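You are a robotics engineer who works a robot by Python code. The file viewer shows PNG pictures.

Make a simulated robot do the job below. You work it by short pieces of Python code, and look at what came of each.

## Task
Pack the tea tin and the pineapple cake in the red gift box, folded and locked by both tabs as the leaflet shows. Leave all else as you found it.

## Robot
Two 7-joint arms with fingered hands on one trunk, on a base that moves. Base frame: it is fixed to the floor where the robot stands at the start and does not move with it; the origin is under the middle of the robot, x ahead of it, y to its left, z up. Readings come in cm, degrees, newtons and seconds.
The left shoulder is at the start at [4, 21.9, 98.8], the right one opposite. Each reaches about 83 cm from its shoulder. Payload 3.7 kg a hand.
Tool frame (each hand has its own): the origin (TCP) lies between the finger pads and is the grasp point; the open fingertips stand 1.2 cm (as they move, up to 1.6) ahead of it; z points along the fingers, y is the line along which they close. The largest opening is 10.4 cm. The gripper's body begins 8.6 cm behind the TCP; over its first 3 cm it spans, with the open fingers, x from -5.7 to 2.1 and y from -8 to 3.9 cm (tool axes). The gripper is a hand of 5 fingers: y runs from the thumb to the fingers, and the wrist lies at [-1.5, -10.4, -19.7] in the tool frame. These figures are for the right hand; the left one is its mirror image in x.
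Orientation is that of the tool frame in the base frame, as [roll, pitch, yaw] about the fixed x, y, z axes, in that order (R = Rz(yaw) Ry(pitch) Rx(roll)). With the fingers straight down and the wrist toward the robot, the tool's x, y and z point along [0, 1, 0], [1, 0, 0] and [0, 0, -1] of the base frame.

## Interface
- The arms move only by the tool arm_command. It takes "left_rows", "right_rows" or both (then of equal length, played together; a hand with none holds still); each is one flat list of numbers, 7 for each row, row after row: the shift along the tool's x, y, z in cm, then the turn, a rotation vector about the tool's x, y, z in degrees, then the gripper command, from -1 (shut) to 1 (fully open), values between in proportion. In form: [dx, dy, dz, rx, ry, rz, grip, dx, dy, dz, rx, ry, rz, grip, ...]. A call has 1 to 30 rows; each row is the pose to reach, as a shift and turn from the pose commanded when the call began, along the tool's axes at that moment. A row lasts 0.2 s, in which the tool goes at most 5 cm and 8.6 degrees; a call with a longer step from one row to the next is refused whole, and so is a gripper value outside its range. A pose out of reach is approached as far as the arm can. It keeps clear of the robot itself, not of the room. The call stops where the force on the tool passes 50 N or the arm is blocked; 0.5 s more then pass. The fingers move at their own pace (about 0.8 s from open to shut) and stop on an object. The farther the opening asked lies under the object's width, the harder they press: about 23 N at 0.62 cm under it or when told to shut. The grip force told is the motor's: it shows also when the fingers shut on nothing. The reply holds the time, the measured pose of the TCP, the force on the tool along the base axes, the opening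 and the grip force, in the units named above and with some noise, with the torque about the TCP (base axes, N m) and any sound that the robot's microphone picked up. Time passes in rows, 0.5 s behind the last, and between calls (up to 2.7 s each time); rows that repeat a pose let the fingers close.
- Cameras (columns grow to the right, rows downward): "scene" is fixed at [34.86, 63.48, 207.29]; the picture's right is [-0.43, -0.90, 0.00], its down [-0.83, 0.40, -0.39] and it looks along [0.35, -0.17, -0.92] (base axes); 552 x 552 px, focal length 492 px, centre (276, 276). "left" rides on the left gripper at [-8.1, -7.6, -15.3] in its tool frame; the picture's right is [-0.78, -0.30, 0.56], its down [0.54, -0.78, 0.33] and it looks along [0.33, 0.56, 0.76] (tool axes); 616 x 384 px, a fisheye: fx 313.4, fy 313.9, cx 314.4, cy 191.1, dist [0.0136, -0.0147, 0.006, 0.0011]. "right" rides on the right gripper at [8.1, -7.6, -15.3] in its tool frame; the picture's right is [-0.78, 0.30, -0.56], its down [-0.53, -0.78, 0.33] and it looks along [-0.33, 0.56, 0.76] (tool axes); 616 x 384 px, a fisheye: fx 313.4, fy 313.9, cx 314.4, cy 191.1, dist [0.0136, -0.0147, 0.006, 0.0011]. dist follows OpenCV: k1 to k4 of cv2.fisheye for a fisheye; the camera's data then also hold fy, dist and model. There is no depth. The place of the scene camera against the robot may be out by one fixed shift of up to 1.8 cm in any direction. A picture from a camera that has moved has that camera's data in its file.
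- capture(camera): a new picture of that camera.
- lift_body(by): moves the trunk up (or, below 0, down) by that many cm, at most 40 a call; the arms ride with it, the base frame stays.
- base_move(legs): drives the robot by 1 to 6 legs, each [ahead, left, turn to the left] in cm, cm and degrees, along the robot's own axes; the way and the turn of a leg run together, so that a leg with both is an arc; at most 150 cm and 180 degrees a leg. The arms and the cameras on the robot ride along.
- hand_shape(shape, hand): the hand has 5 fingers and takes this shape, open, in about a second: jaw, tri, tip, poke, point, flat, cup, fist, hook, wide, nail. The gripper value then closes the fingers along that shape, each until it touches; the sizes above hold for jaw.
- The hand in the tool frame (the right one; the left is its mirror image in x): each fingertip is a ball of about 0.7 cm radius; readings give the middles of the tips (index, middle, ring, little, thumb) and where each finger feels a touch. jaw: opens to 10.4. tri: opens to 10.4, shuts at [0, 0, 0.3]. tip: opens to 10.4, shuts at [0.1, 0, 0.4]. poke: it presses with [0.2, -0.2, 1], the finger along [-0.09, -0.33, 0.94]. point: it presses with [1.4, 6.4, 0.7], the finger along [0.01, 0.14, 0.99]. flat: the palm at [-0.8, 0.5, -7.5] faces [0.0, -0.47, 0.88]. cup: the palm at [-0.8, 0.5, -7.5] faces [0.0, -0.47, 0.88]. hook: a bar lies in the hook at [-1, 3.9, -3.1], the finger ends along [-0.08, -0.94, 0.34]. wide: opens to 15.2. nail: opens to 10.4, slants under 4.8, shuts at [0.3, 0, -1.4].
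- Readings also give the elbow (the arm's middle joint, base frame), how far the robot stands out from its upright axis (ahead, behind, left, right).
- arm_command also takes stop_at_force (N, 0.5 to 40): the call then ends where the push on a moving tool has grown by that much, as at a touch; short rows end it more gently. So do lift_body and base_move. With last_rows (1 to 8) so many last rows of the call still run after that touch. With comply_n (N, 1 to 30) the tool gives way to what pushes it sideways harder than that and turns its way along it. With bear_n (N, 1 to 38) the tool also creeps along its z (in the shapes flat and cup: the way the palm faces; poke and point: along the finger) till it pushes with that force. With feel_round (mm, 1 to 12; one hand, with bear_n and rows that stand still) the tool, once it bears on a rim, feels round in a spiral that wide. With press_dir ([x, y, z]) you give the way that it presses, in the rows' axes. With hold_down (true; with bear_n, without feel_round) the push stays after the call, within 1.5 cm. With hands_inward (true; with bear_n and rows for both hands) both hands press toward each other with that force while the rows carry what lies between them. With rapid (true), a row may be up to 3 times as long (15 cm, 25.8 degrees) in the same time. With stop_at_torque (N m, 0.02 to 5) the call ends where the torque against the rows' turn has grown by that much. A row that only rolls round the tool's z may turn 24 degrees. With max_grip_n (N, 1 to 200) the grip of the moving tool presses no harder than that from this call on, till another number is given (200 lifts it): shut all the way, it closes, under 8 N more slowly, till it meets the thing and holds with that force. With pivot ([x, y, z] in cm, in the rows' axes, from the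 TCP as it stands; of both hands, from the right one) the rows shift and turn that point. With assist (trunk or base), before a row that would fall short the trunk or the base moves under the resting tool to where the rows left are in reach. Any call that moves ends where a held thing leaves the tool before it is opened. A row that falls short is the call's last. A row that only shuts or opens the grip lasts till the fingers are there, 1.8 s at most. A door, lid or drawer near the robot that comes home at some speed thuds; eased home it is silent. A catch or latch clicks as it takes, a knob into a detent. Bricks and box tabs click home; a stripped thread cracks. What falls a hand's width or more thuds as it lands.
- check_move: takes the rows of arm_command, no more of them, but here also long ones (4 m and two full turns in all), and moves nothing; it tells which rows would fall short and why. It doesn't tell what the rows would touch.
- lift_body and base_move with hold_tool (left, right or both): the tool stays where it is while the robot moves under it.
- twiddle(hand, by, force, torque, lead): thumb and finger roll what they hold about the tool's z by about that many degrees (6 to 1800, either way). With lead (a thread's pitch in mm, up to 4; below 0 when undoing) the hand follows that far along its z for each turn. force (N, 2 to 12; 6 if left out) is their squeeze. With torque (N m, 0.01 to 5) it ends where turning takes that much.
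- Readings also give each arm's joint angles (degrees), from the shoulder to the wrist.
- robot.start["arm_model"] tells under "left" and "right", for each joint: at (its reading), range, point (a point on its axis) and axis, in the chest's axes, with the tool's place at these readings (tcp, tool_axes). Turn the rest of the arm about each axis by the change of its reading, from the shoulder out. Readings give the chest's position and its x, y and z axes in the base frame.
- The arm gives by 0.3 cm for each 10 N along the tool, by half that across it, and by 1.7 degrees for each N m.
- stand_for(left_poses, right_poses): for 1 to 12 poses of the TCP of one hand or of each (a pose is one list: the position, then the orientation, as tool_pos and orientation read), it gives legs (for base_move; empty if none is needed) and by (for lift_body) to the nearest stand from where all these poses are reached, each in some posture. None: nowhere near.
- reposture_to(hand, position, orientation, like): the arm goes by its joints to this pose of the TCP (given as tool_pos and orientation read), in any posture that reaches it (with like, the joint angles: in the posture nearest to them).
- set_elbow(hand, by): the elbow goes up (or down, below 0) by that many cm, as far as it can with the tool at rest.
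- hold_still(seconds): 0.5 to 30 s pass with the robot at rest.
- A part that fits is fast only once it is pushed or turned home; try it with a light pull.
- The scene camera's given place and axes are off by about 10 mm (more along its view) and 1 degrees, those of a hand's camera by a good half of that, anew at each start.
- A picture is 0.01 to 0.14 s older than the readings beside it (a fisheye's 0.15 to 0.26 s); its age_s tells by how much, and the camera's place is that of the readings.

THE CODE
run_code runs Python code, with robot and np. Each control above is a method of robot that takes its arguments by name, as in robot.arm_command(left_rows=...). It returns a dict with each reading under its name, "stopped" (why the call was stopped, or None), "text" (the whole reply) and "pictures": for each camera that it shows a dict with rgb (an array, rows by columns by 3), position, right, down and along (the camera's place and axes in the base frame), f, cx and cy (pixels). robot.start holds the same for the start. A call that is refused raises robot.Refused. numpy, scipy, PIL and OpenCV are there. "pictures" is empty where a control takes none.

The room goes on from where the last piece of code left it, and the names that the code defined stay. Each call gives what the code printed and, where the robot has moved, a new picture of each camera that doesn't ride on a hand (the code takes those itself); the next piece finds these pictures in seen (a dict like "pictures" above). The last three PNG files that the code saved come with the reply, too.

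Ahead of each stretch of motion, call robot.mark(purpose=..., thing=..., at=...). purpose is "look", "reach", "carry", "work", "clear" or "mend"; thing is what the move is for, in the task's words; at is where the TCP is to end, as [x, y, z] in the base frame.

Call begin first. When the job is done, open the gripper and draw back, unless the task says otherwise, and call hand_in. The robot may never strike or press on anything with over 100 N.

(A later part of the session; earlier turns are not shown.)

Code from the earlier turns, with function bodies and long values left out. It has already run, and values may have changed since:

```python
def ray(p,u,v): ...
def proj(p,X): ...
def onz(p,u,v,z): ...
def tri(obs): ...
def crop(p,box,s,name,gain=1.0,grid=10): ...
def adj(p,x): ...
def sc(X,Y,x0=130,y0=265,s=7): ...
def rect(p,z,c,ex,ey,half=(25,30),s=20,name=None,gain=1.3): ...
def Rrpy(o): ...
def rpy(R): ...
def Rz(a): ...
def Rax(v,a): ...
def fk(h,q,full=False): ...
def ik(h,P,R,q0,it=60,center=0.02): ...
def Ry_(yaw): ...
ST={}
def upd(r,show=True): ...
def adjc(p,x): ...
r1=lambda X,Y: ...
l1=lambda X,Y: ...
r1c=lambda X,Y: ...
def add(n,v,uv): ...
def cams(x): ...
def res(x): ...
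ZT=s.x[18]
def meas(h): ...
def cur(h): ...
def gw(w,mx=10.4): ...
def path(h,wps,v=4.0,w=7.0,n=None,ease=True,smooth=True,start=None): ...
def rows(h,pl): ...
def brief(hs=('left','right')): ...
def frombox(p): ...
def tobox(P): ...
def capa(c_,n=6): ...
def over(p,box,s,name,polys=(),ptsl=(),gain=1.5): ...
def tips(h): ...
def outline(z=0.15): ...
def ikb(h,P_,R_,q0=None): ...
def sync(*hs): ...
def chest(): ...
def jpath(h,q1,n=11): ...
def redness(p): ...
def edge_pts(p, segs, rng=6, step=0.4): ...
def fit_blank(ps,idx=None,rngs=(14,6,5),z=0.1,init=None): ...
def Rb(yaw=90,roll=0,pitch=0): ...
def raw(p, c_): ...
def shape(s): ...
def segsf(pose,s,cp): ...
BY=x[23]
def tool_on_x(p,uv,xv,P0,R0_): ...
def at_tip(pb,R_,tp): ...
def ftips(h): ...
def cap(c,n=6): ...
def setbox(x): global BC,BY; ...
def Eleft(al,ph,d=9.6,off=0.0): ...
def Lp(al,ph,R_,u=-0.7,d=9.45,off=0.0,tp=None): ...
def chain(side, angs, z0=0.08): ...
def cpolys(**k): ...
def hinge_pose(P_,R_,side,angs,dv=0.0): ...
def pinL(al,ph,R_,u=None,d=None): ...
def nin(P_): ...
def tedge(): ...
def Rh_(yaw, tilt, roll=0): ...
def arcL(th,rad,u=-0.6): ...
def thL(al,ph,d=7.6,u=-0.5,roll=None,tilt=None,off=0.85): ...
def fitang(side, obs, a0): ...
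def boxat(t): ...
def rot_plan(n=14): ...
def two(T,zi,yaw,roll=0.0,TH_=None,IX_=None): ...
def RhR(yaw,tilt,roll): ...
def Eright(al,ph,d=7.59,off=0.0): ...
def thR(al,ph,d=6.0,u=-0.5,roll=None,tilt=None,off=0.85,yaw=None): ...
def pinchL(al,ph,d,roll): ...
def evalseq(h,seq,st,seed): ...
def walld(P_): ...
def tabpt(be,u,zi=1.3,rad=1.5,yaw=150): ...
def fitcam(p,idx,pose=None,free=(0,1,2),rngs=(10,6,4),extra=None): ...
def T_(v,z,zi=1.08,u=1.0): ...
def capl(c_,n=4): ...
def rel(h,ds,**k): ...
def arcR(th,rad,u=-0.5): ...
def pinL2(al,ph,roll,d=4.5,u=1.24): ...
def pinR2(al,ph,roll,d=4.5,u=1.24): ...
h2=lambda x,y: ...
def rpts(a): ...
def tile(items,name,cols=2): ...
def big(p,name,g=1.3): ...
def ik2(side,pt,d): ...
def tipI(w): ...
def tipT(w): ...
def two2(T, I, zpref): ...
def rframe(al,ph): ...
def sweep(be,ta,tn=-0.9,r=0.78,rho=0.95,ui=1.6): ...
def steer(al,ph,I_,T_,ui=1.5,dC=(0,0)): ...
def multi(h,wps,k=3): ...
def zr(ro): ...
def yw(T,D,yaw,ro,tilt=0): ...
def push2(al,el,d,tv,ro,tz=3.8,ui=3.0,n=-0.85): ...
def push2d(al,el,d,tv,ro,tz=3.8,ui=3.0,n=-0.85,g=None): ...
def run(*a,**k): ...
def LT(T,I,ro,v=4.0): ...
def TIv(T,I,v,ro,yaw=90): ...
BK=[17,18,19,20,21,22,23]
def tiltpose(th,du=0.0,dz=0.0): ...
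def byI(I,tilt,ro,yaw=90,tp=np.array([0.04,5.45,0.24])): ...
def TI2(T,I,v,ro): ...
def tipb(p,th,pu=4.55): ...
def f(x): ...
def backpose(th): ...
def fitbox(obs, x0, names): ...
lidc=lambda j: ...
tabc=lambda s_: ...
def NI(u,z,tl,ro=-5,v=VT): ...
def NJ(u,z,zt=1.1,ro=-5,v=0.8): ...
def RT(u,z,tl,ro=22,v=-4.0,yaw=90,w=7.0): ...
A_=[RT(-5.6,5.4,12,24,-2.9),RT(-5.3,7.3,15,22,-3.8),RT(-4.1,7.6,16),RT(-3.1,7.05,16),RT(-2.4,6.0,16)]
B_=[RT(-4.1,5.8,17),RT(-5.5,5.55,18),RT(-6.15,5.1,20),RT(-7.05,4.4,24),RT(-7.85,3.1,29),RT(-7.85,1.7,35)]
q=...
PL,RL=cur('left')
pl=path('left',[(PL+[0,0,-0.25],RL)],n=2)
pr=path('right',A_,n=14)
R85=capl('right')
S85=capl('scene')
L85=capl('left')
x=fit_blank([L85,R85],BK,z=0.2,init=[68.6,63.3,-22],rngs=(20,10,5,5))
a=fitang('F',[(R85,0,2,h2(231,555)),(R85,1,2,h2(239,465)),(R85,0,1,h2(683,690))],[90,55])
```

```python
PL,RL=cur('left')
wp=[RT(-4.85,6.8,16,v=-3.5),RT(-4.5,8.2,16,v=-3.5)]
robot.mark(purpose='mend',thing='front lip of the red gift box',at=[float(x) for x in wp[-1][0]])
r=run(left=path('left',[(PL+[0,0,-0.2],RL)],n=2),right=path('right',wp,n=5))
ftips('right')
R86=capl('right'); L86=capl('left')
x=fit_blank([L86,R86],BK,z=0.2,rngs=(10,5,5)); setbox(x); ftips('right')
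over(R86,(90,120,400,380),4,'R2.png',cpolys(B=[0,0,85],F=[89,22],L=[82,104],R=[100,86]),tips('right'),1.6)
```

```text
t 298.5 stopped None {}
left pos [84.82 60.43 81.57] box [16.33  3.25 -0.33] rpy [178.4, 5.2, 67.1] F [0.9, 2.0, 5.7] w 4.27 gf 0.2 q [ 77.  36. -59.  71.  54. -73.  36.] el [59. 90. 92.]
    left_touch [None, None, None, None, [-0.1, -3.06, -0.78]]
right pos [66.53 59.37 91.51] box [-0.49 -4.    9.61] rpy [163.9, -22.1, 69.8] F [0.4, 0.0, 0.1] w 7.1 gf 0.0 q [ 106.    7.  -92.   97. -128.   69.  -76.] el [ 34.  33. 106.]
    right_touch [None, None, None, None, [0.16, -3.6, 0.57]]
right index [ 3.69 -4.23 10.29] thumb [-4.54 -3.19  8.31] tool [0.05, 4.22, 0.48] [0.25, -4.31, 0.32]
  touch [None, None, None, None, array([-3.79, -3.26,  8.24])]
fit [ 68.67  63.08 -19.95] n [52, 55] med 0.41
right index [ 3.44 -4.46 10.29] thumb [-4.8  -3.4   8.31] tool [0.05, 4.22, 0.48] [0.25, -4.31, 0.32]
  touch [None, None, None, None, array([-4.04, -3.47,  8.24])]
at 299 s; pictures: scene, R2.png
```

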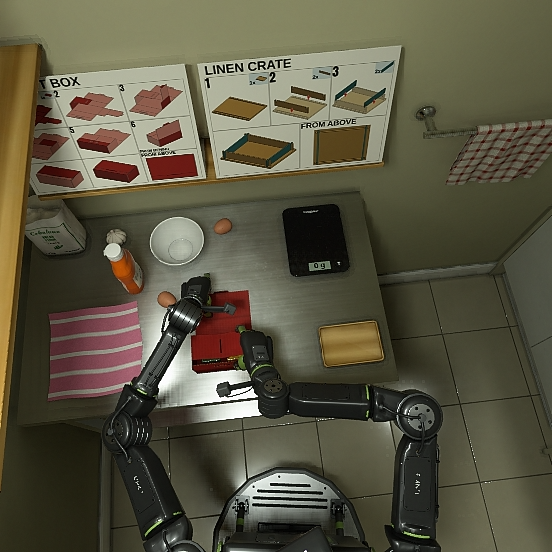

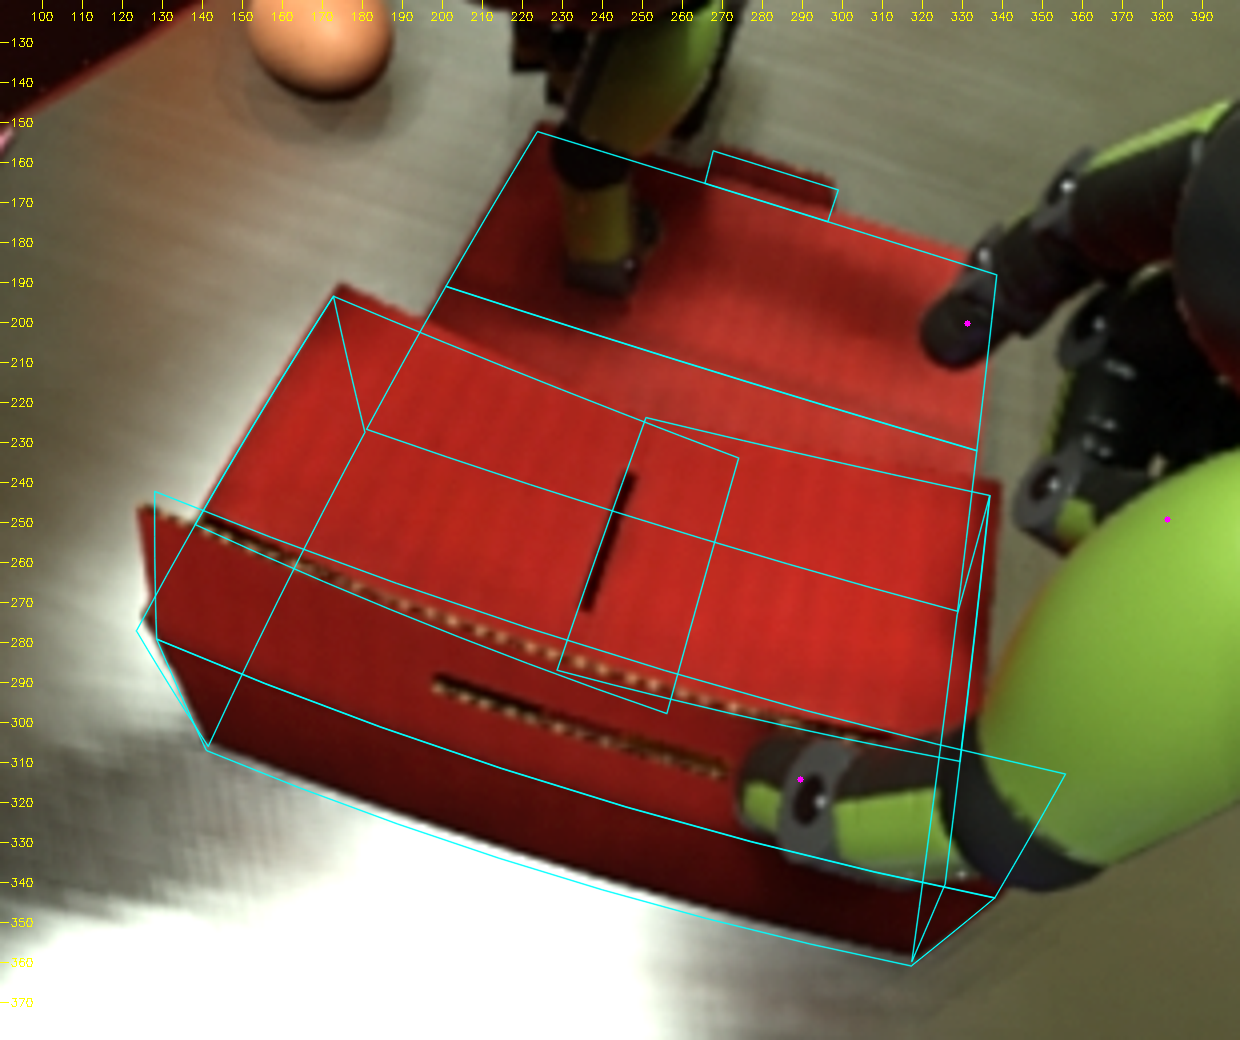

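```python
wp=[RT(-4.0,8.1,16,v=-3.8),RT(-3.0,7.72,16,v=-3.8),RT(-2.55,7.2,16,v=-3.8)]
robot.mark(purpose='work',thing='front lip of the red gift box',at=[float(x) for x in wp[-1][0]])
r=run(right=path('right',wp,n=8,ease=False),stop_at_force=4)
ftips('right'); brief(['left'])
R87=capl('right'); L87=capl('left')
x=fit_blank([L87,R87],BK,z=0.2,rngs=(10,5,5)); setbox(x); ftips('right')
over(R87,(90,120,400,380),4,'R2.png',cpolys(B=[0,0,85],F=[90,58]),tips('right'),1.6)
```

```text
t 300.6 stopped None {}
right pos [68.55 58.53 90.34] box [ 1.44 -4.32  8.44] rpy [164.2, -22.1, 69.8] F [-2.7, 0.7, 1.6] w 6.92 gf 0.1 q [ 104.    6.  -93.   92. -129.   66.  -78.] el [ 34.  33. 105.]
    right_touch [None, None, None, None, [-0.09, -4.7, 1.0]]
right index [ 5.63 -4.55  9.1 ] thumb [-2.71 -3.49  7.14] tool [0.05, 4.22, 0.48] [0.26, -4.41, 0.32]
  touch [None, None, None, None, array([-2.81, -3.54,  6.33])]
left pos [84.66 60.42 81.48] box [15.94  2.96 -0.42] rpy [178.4, 5.2, 67.1] F [1.2, 0.9, 6.1] w 4.17 gf 0.0 q [ 77.  36. -59.  71.  54. -73.  36.] el [59. 90. 92.]
    left_touch [None, None, None, None, [-0.08, -3.07, -0.86]]
fit [ 68.71  62.8  -19.54] n [52, 57] med 0.71
right index [ 5.47 -4.34  9.1 ] thumb [-2.86 -3.22  7.14] tool [0.05, 4.22, 0.48] [0.26, -4.41, 0.32]
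  touch [None, None, None, None, array([-2.96, -3.27,  6.33])]
at 301 s; pictures: scene, R2.png
```

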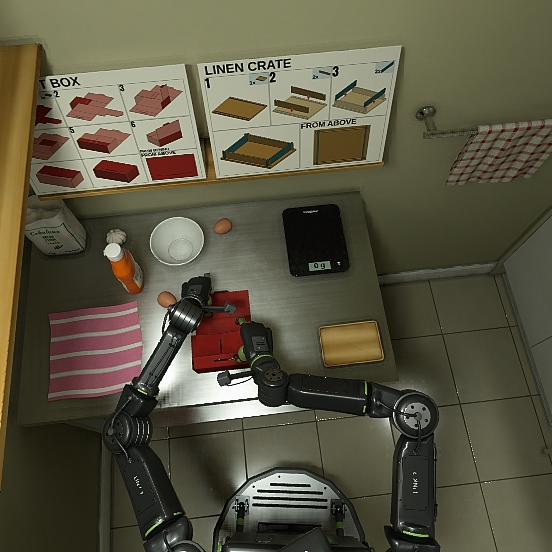

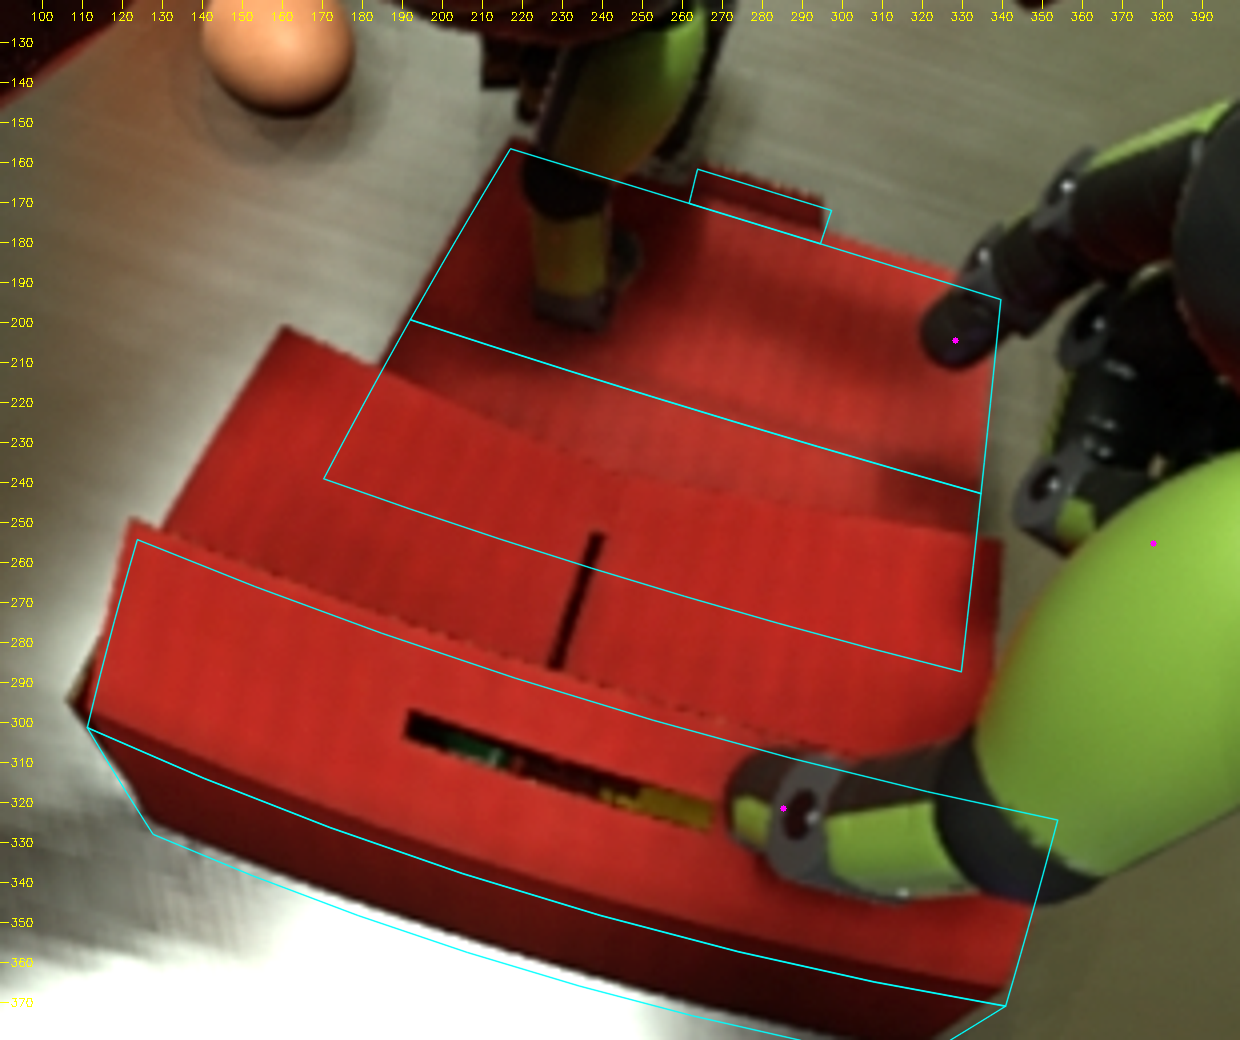

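```python
wp=[RT(-2.25,6.6,16,v=-3.8),RT(-2.1,5.85,16,v=-3.9)]
robot.mark(purpose='work',thing='front lip of the red gift box',at=[float(x) for x in wp[-1][0]])
r=run(right=path('right',wp,n=5,ease=False),stop_at_force=5)
R88=capl('right'); L88=capl('left')
x=fit_blank([L88,R88],BK,z=0.2,rngs=(10,5,5)); setbox(x); ftips('right'); print(Rz(-BY)@np.array(ST['right_ft_force']))
over(R88,(80,120,400,384),4,'R2.png',cpolys(B=[0,0,85],F=[90,90]),tips('right'),1.6)
```

```text
t 302.2 stopped None {}
right pos [68.83 58.04 89.24] box [ 1.71 -4.45  7.34] rpy [164.5, -22.2, 70.3] F [-1.2, 0.7, 3.6] w 6.86 gf 0.1 q [ 103.    7.  -94.   92. -130.   64.  -79.] el [ 34.  33. 105.]
    right_touch [None, None, None, None, [-0.15, -4.52, 1.08]]
fit [ 68.82  62.63 -18.62] n [54, 56] med 0.95
right index [ 5.66 -4.63  7.98] thumb [-2.36 -3.39  6.2 ] tool [0.05, 4.22, 0.48] [0.39, -4.08, 0.31]
  touch [None, None, None, None, array([-2.58, -3.56,  5.2 ])]
[-1.36  0.28  3.6 ]
at 302 s; pictures: scene, R2.png
```

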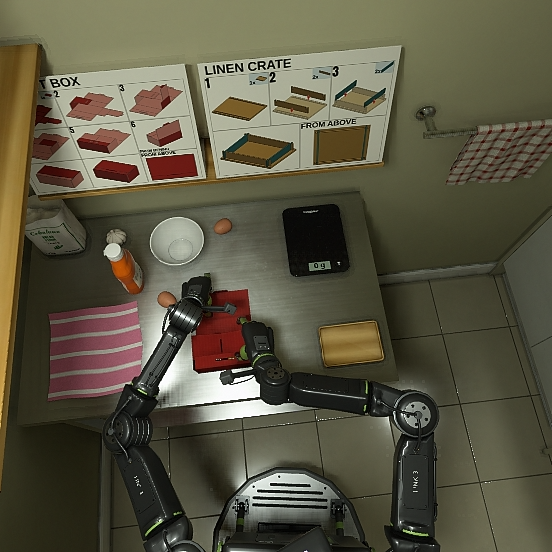

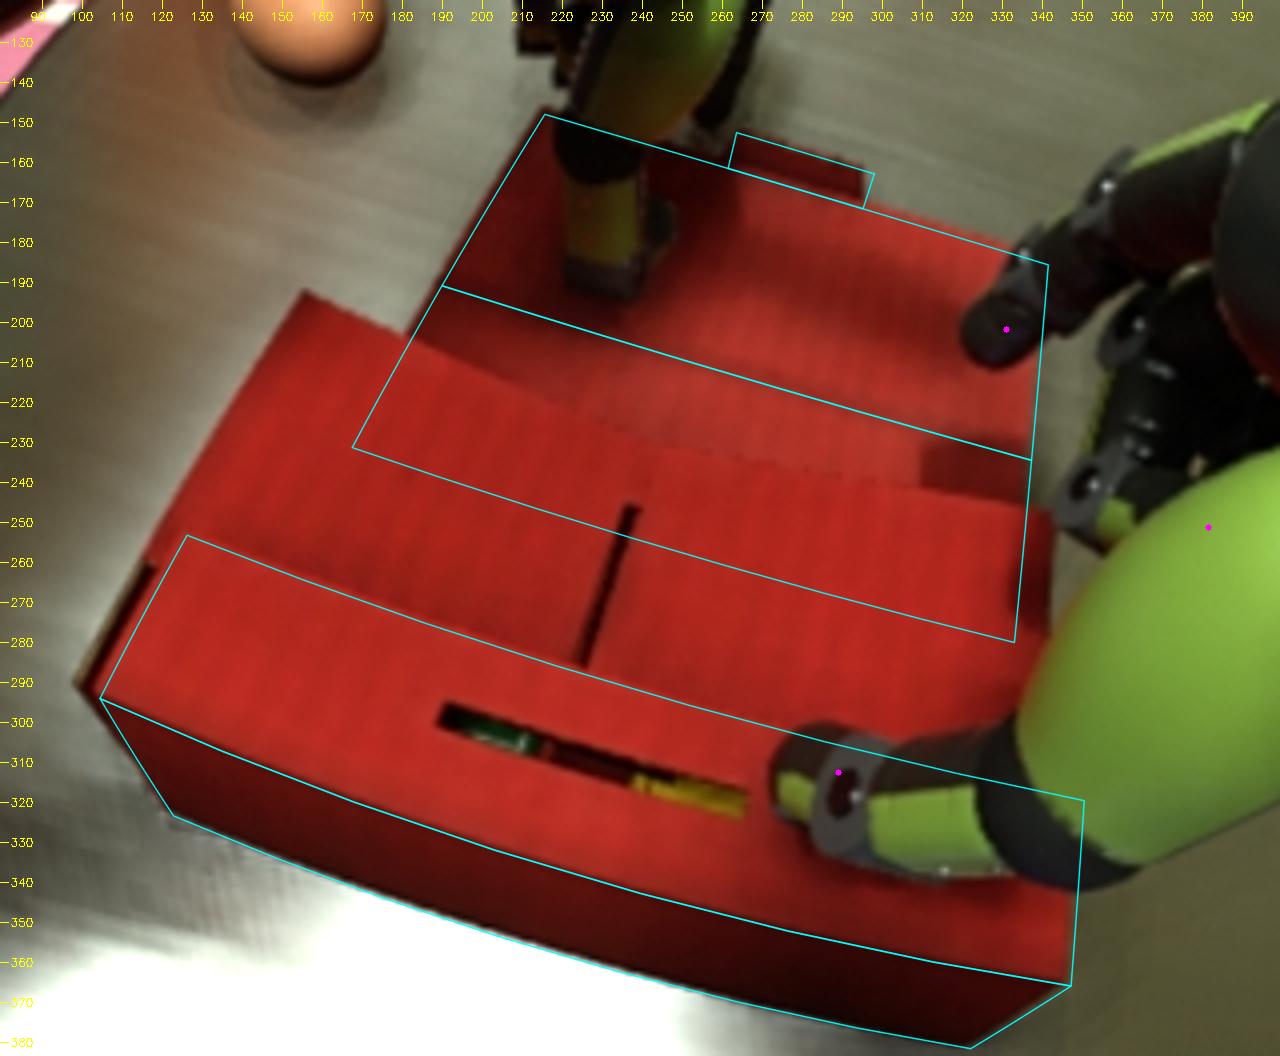

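```python
Tc=tobox(cur('right')[0]+cur('right')[1]@tipT(7.0)); print(Tc)
off=np.array([Tc[0]+2.55,Tc[2]-5.2]); print(off)
def RC(cu,cz,tl): return RT(cu+off[0]-0.017*(tl-16),cz+off[1],tl,v=-3.9)
wp=[RC(-4.26,5.08,17),RC(-5.65,4.8,19),RC(-6.25,4.25,21)]
robot.mark(purpose='work',thing='front lip of the red gift box (crease it)',at=[float(x) for x in wp[-1][0]])
r=run(right=path('right',wp,n=10,ease=False),stop_at_force=6)
R89=capl('right'); L89=capl('left')
x=fit_blank([L89,R89],BK,z=0.2,rngs=(10,5,5)); setbox(x); ftips('right'); print(Rz(-BY)@np.array(ST['right_ft_force']))
over(R89,(80,120,400,384),4,'R2.png',cpolys(B=[0,0,85],F=[45,120]),tips('right'),1.6)
```

```text
[-2.33 -3.74  5.85]
[0.22 0.65]
t 304.7 stopped None {}
right pos [65.11 58.95 88.57] box [-2.34 -4.68  6.67] rpy [159.3, -22.2, 71.1] F [-0.9, 0.4, 1.0] w 6.87 gf 0.0 q [ 103.    9.  -95.  104. -139.   71.  -68.] el [ 33.  32. 105.]
    right_touch [None, None, None, None, [-0.54, -4.69, 1.0]]
fit [ 68.77  62.71 -18.67] n [53, 40] med 0.64
right index [ 1.85 -5.1   7.66] thumb [-6.2  -4.01  4.98] tool [0.05, 4.22, 0.48] [0.02, -4.33, 0.32]
  touch [None, None, None, None, array([-6.29, -4.24,  4.07])]
[-0.98  0.09  1.  ]
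at 305 s; pictures: scene, R2.png
```

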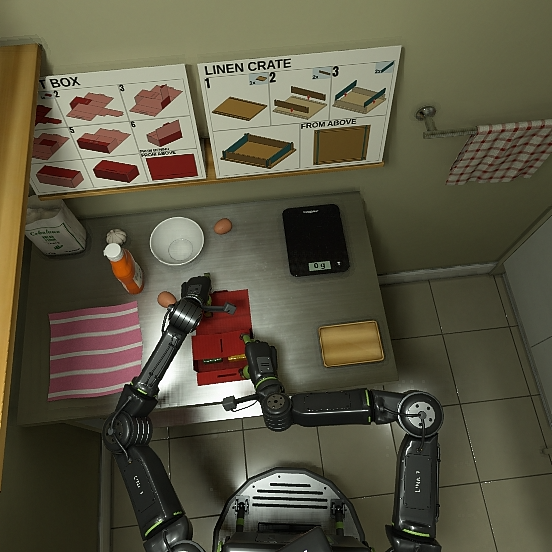

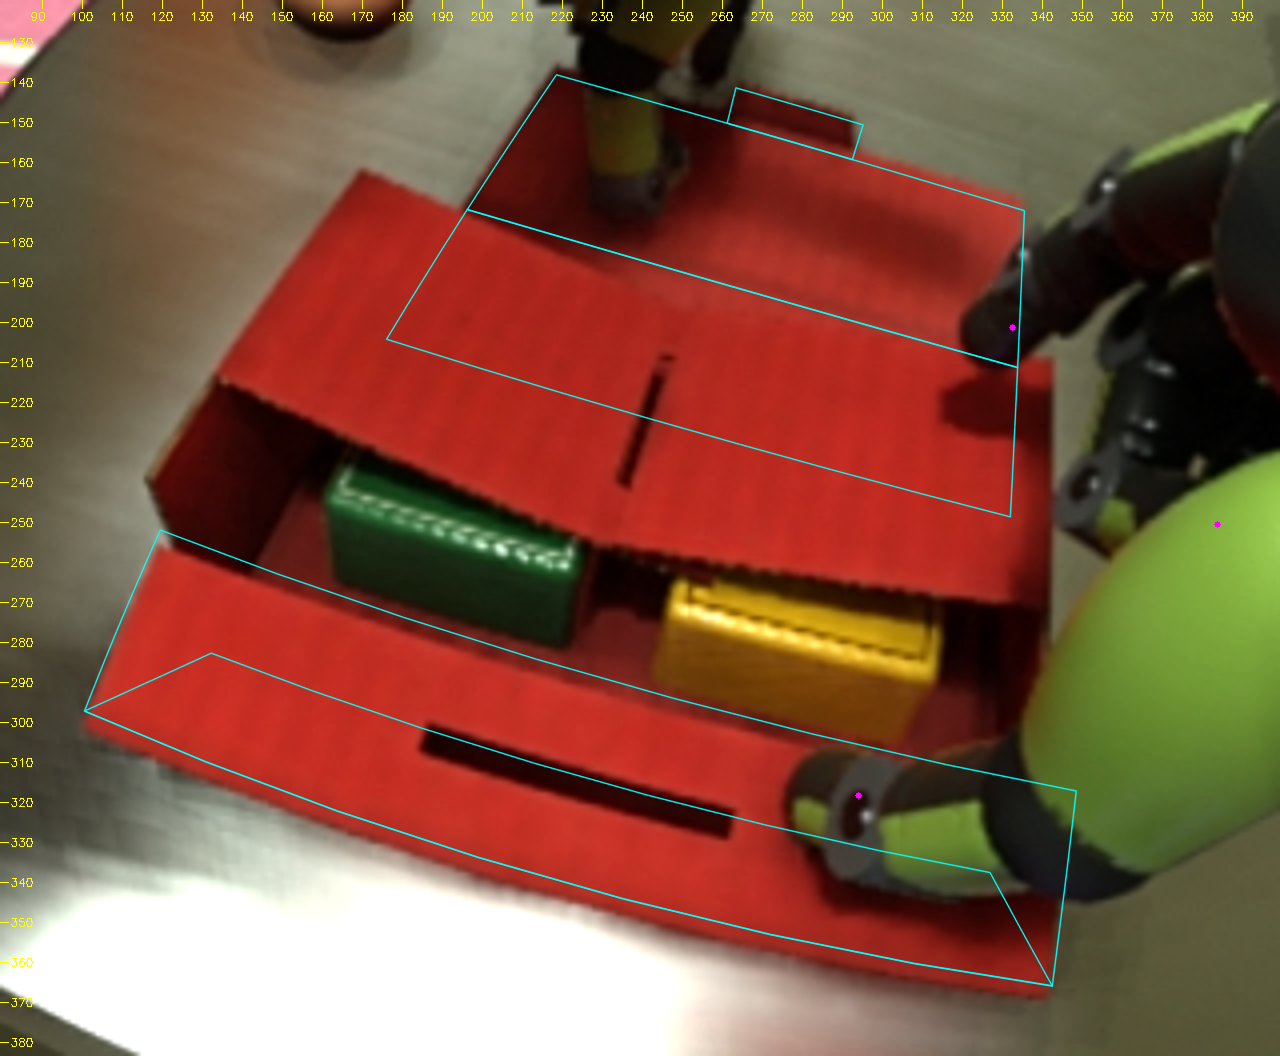

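```python
wp=[RC(-7.1,3.55,26),RC(-7.8,2.25,32),RC(-7.8,1.4,36),RC(-7.65,0.95,38)]
print(ikb('right',*wp[-1][:2]),tobox(wp[-1][0]+wp[-1][1]@tipI(7)))
robot.mark(purpose='work',thing='front lip of the red gift box (crease it)',at=[float(x) for x in wp[-1][0]])
r=run(right=path('right',wp,n=10,ease=False),stop_at_force=5)
R90=capl('right'); L90=capl('left')
ftips('right'); print(Rz(-BY)@np.array(ST['right_ft_force']))
over(R90,(60,90,400,384),4,'R2.png',cpolys(B=[0,0,85],F=[0,165]),tips('right'),1.6)
```

```text
(array([ 117.,   -4., -119.,  113., -152.,   81.,  -32.]), np.float64(0.0), 12, array([ 34.,  39., 111.])) [-1.11 -5.77  6.29]
t 307.2 stopped None {}
right pos [62.81 59.59 86.19] box [-4.65 -4.87  4.29] rpy [142.3, -21.8, 71.4] F [-3.2, -1.3, 1.5] w 6.68 gf 0.1 q [ 100.    4. -104.  114. -162.   89.  -51.] el [ 35.  34. 102.]
    right_touch [None, None, None, None, [-0.41, -4.62, 0.95]]
right index [-1.01 -5.63  6.35] thumb [-7.97 -3.68  1.73] tool [0.05, 4.22, 0.48] [0.16, -4.35, 0.2]
  touch [None, None, None, None, array([-7.72, -3.92,  0.82])]
[-2.62 -2.26  1.5 ]
at 308 s; pictures: scene, R2.png
```

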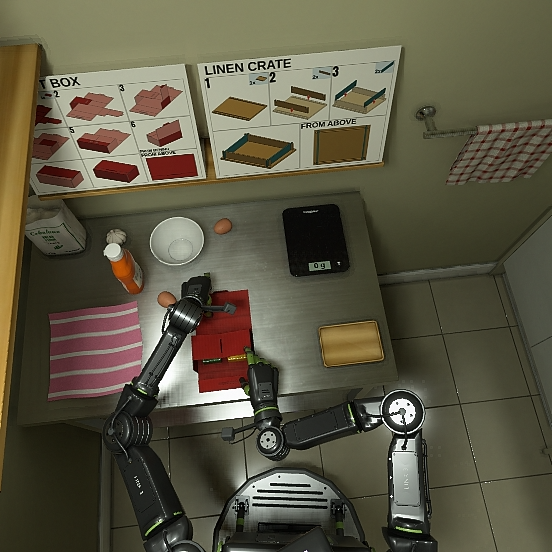

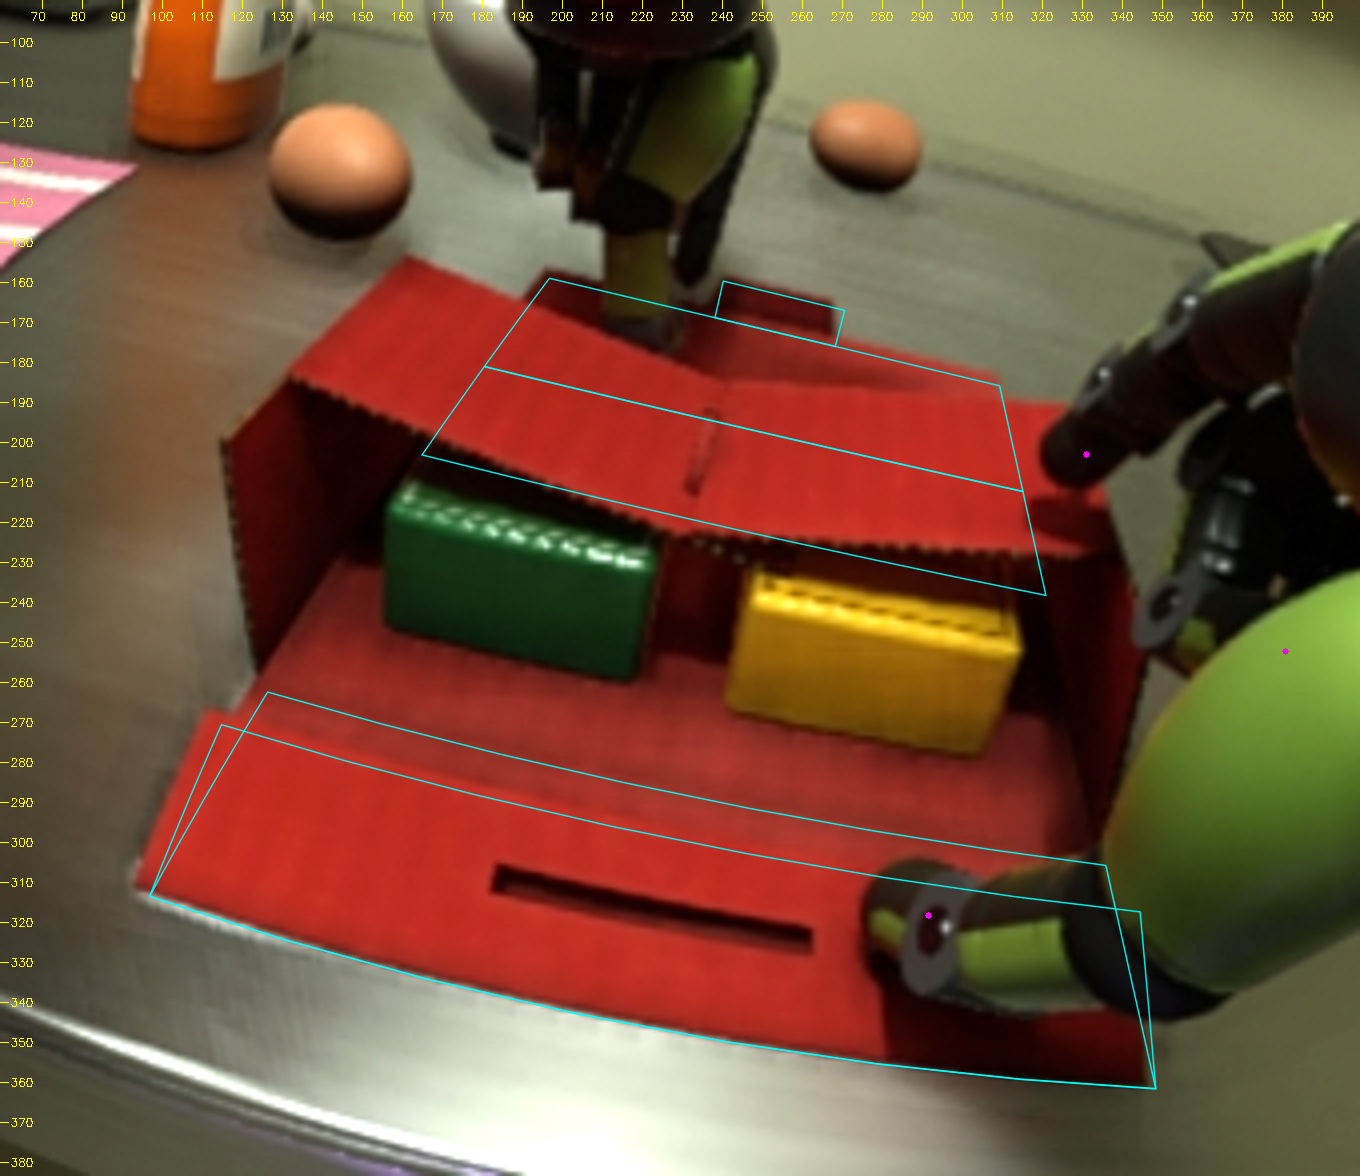

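```python
crop(R90,(100,140,360,310),6,'C.png',2.0)
x=fit_blank([L90,R90],BK,z=0.2,rngs=(10,5,5))
big(L90,'L.png',1.5)
S90=capl('scene'); crop(S90,(170,280,280,400),8,'S.png',1.5)
```

```text
fit [ 68.75  62.82 -19.17] n [54, 29] med 0.25
at 308 s; pictures: C.png, L.png, S.png
```

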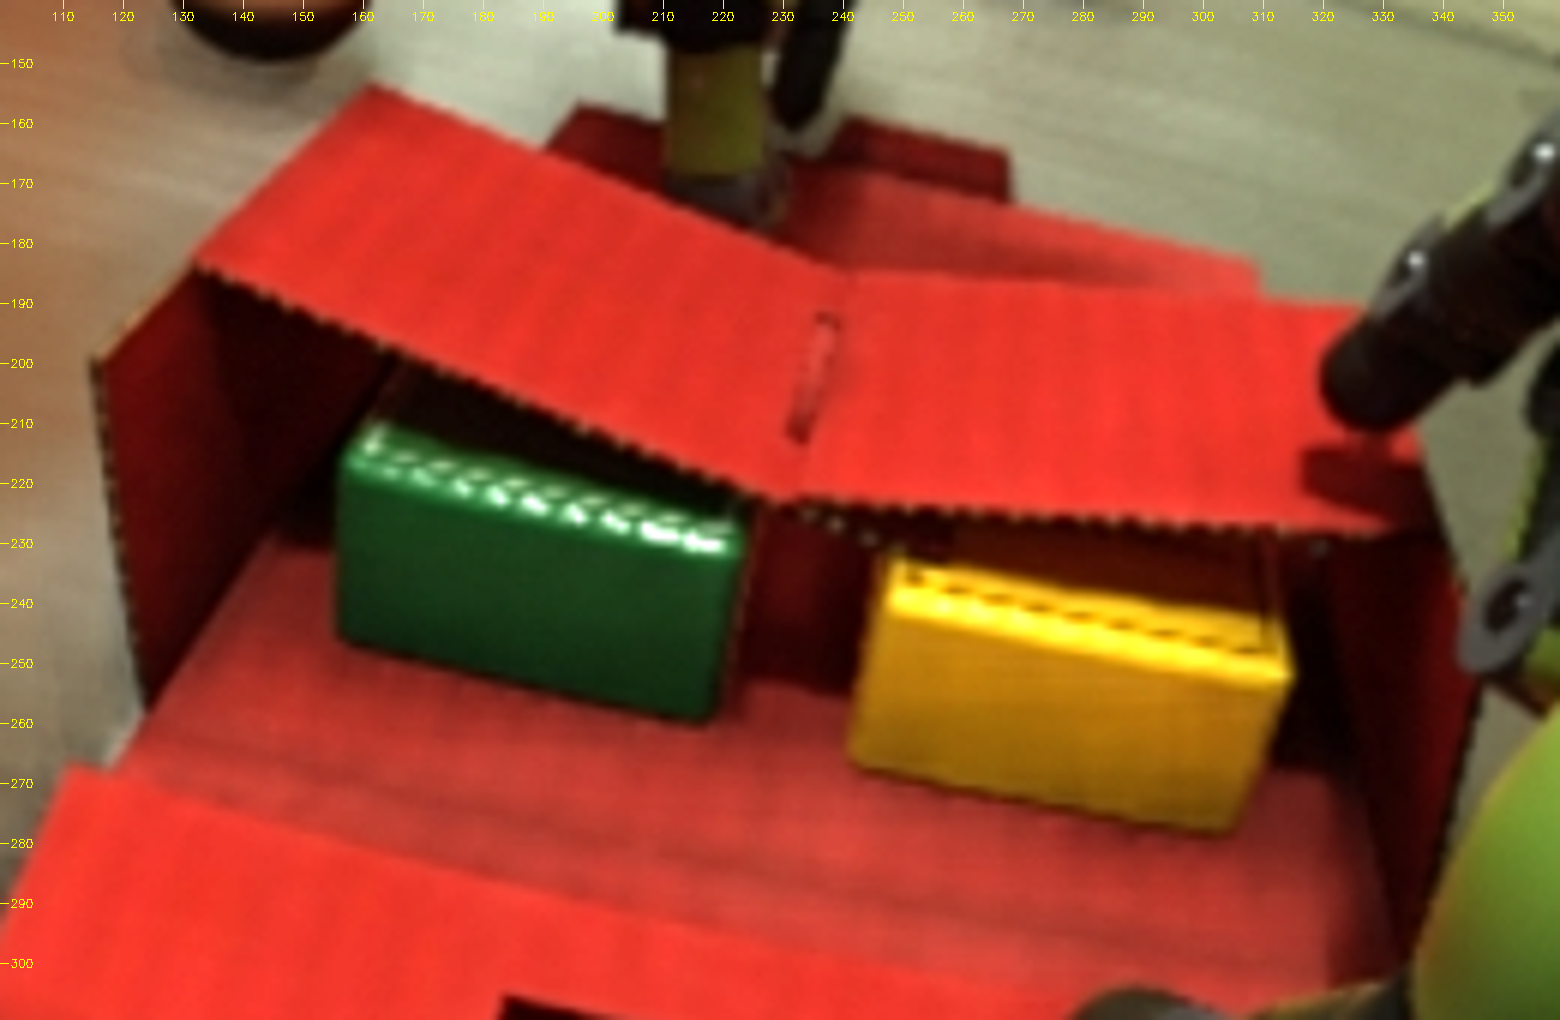

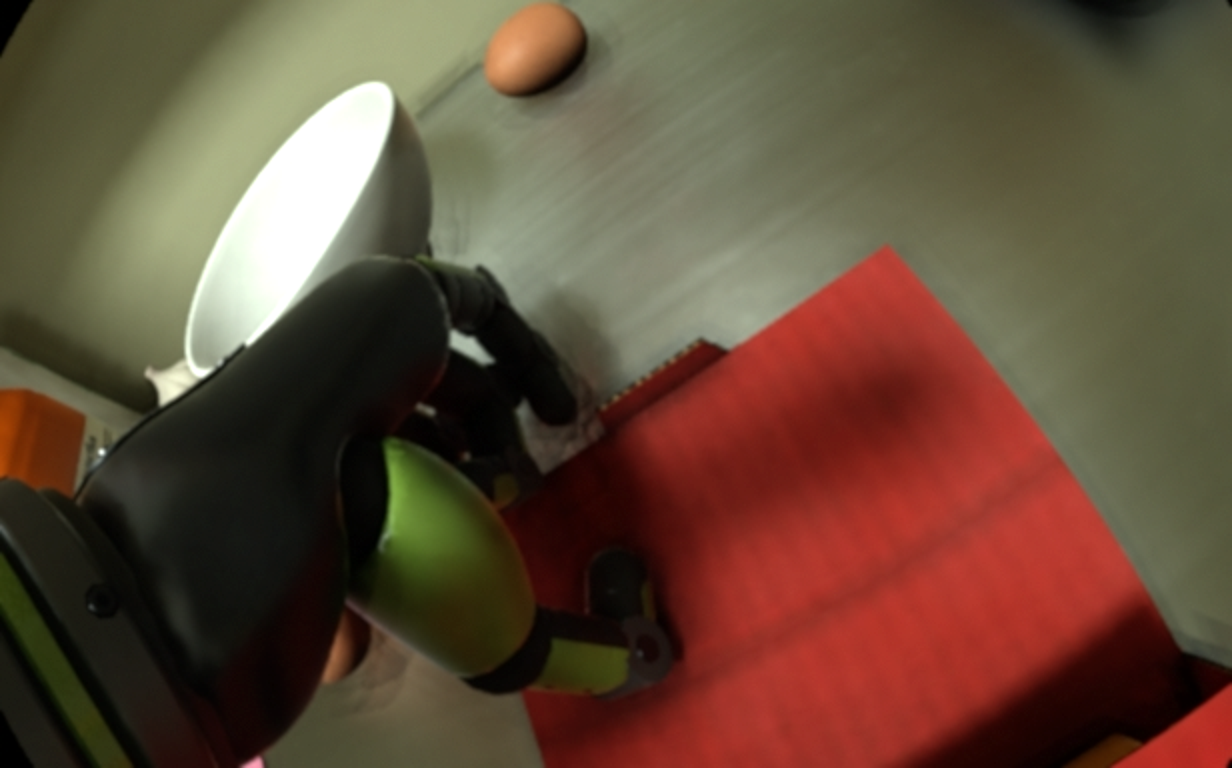

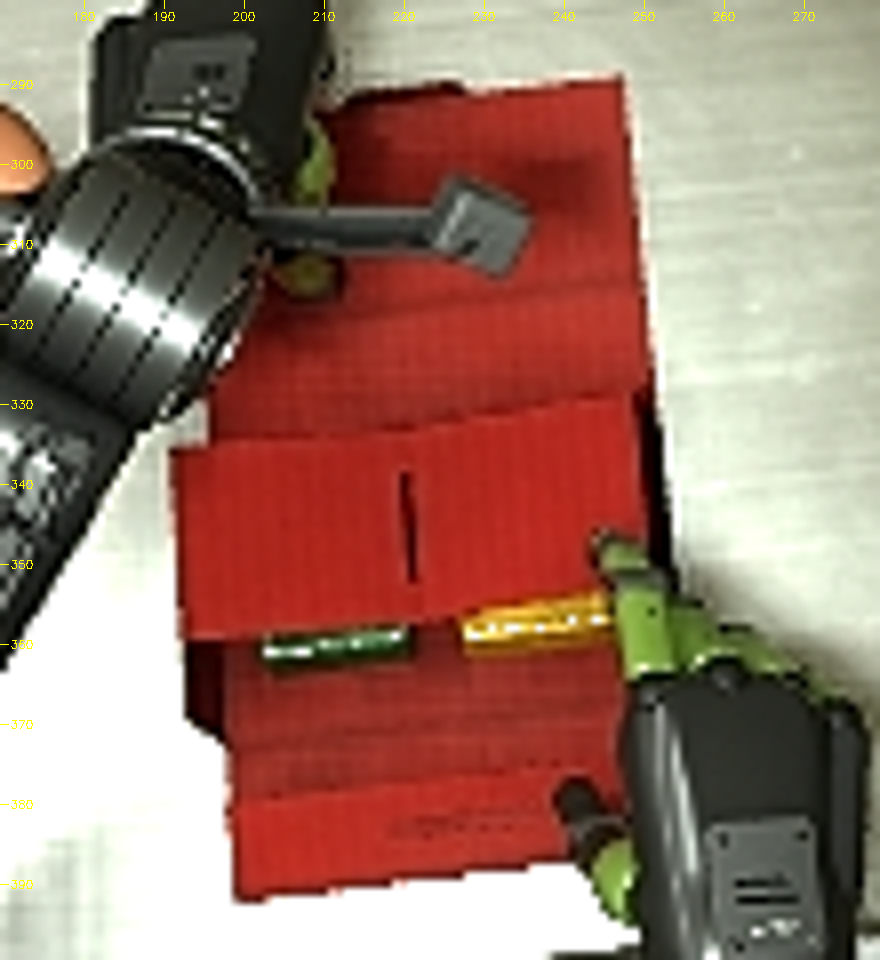

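```python
def Lp(u,s,a,b): # left chain: s along flap (None = wall top)
    p=np.array([u,7.56+4.56*np.cos(np.radians(a)),0.08+4.56*np.sin(np.radians(a))])
    return p+s*np.array([0,np.cos(np.radians(a+b)),np.sin(np.radians(a+b))])
def Rp(u,s,a,b):
    p=np.array([u,-7.56-4.77*np.cos(np.radians(a)),0.08+4.77*np.sin(np.radians(a))])
    return p+s*np.array([0,-np.cos(np.radians(a+b)),np.sin(np.radians(a+b))])
obs=[(R90,lambda d:Lp(-4.45,0,d['aL'],d['bL']),(115.5,199.5)),(R90,lambda d:[-4.45,7.56,0.1],(124.5,257.5)),(R90,lambda d:Lp(-1.97,0,d['aL'],d['bL']),(131.5,183)),
(R90,lambda d:Lp(4.45,0,d['aL'],d['bL']),(161.5,153.5)),(R90,lambda d:Lp(-1.97,d['s'],d['aL'],d['bL']),(231,223)),(R90,lambda d:Lp(4.45,d['s'],d['aL'],d['bL']),(240,184.5)),
(R90,lambda d:Rp(-1.97,7.59,d['aR'],d['bR']),(231.5,222.5)),(R90,lambda d:Rp(4.45,7.59,d['aR'],d['bR']),(240,184.5)),(R90,lambda d:Rp(-1.97,0,d['aR'],d['bR']),(339.5,229)),
(R90,lambda d:Rp(-4.45,0,d['aR'],d['bR']),(347,251)),(R90,lambda d:[-4.45,-7.56,0.1],(334,302)),(R90,lambda d:[17.18,7.56,0.2],(196,157)),(R90,lambda d:[17.18,-7.56,0.2],(308.5,183)),(R90,lambda d:[-9.55,7.56,0.2],(93,311))]
xx=fitbox(obs,[85,100,97,92,7.6],['aL','bL','aR','bR','s'])
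print(Lp(0,xx[7],xx[3],xx[4]),Rp(0,7.59,xx[5],xx[6]),Lp(0,9.6,xx[3],xx[4]))
for nm,uv in [('tinFL',(155.5,245.5)),('tinFR',(218,260)),('cakeFL',(241,267)),('cakeFR',(304.5,278))]: print(nm,tobox(onz(R90,*uv,ZT+0.2)))
```

```text
box [ 69.    62.88 -18.65] {'aL': np.float64(82.3), 'bL': np.float64(105.6), 'aR': np.float64(98.2), 'bR': np.float64(90.8), 's': np.float64(7.5)} res [ 0.1  0.8  0.3  1.6 -0.4  1.5 -0.1  1.7 -0.5 -0.7  0.6  0.9  0.2 -0.5  1.5  0.6 -0.2  0.9 -1.1 -1.1 -1.5  0.6 -0.5  0.3 -0.7  1.1  1.3 -2. ]
[0.   0.69 3.56] [0.   0.62 3.61] [ 0.   -1.34  3.28]
tinFL [-2.02  6.19  0.2 ]
tinFR [-1.94  1.31  0.2 ]
cakeFL [-2.17 -0.47  0.2 ]
cakeFR [-2.05 -5.37  0.2 ]
at 308 s; pictures: none, as the robot has not moved
```

```python
setbox([68.85,62.83,-18.9])
wp=[RT(-8.2,3.3,34,v=-3.7),RT(-9.3,5.0,30,v=-3.2),RT(-10.2,6.0,27,v=-2.4)]
q=ST['right_joint angles']
for w in wp:
    o=ikb('right',w[0],w[1],q); q=o[0]; print(o)
robot.mark(purpose='clear',thing='front lip of the red gift box',at=[float(x) for x in wp[-1][0]])
r=run(right=path('right',wp,n=7))
R91=capl('right'); big(R91,'R.png',1.5); ftips('right')
```

```text
(array([ 117.,   -1., -114.,  113., -148.,   78.,  -38.]), np.float64(0.0), 16, array([ 34.,  37., 111.]))
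(array([ 117.,    1., -109.,  113., -143.,   75.,  -44.]), np.float64(0.0), 21, array([ 33.,  36., 112.]))
(array([ 118.,    2., -106.,  112., -138.,   74.,  -47.]), np.float64(0.0), 25, array([ 33.,  36., 112.]))
t 309.2 stopped None {}
right pos [61.43 61.98 89.91] box [-6.74 -3.21  8.01] rpy [153.1, -22.0, 71.0] F [-0.3, 0.4, -0.2] w 7.05 gf 0.1 q [ 104.    5.  -94.  113. -145.   84.  -59.] el [ 34.  34. 105.]
right index [-2.76 -3.72  9.4 ] thumb [-10.46  -2.36   5.95] tool [0.05, 4.22, 0.48] [0.01, -4.32, 0.31]
at 309 s; pictures: scene, R.png
```

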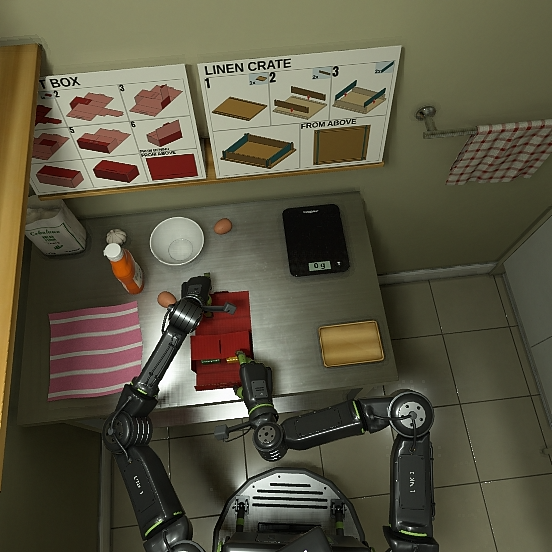

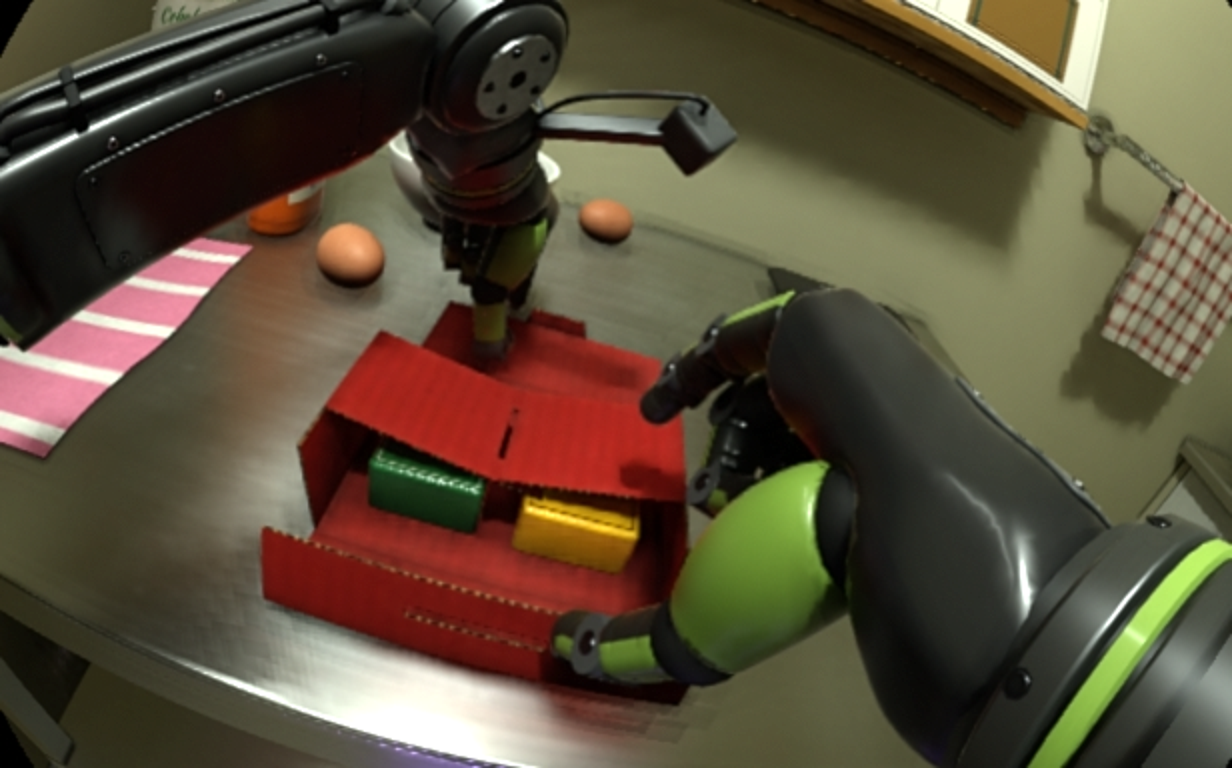

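```python
a=fitang('F',[(R91,0,2,h2(263,597)),(R91,1,2,h2(262,528)),(R91,0,1,h2(680,704))],[15,85])
over(R91,(110,140,380,370),5,'R2.png',cpolys(B=[0,0,85],F=list(a),L=[82,105.6],R=[98,91]),tips('right'),1.8)
```

```text
F angles [20.57 75.16] res [ 9.6  1.9  7.4  4.5  7.7 -3.7]
at 309 s; pictures: R2.png
```

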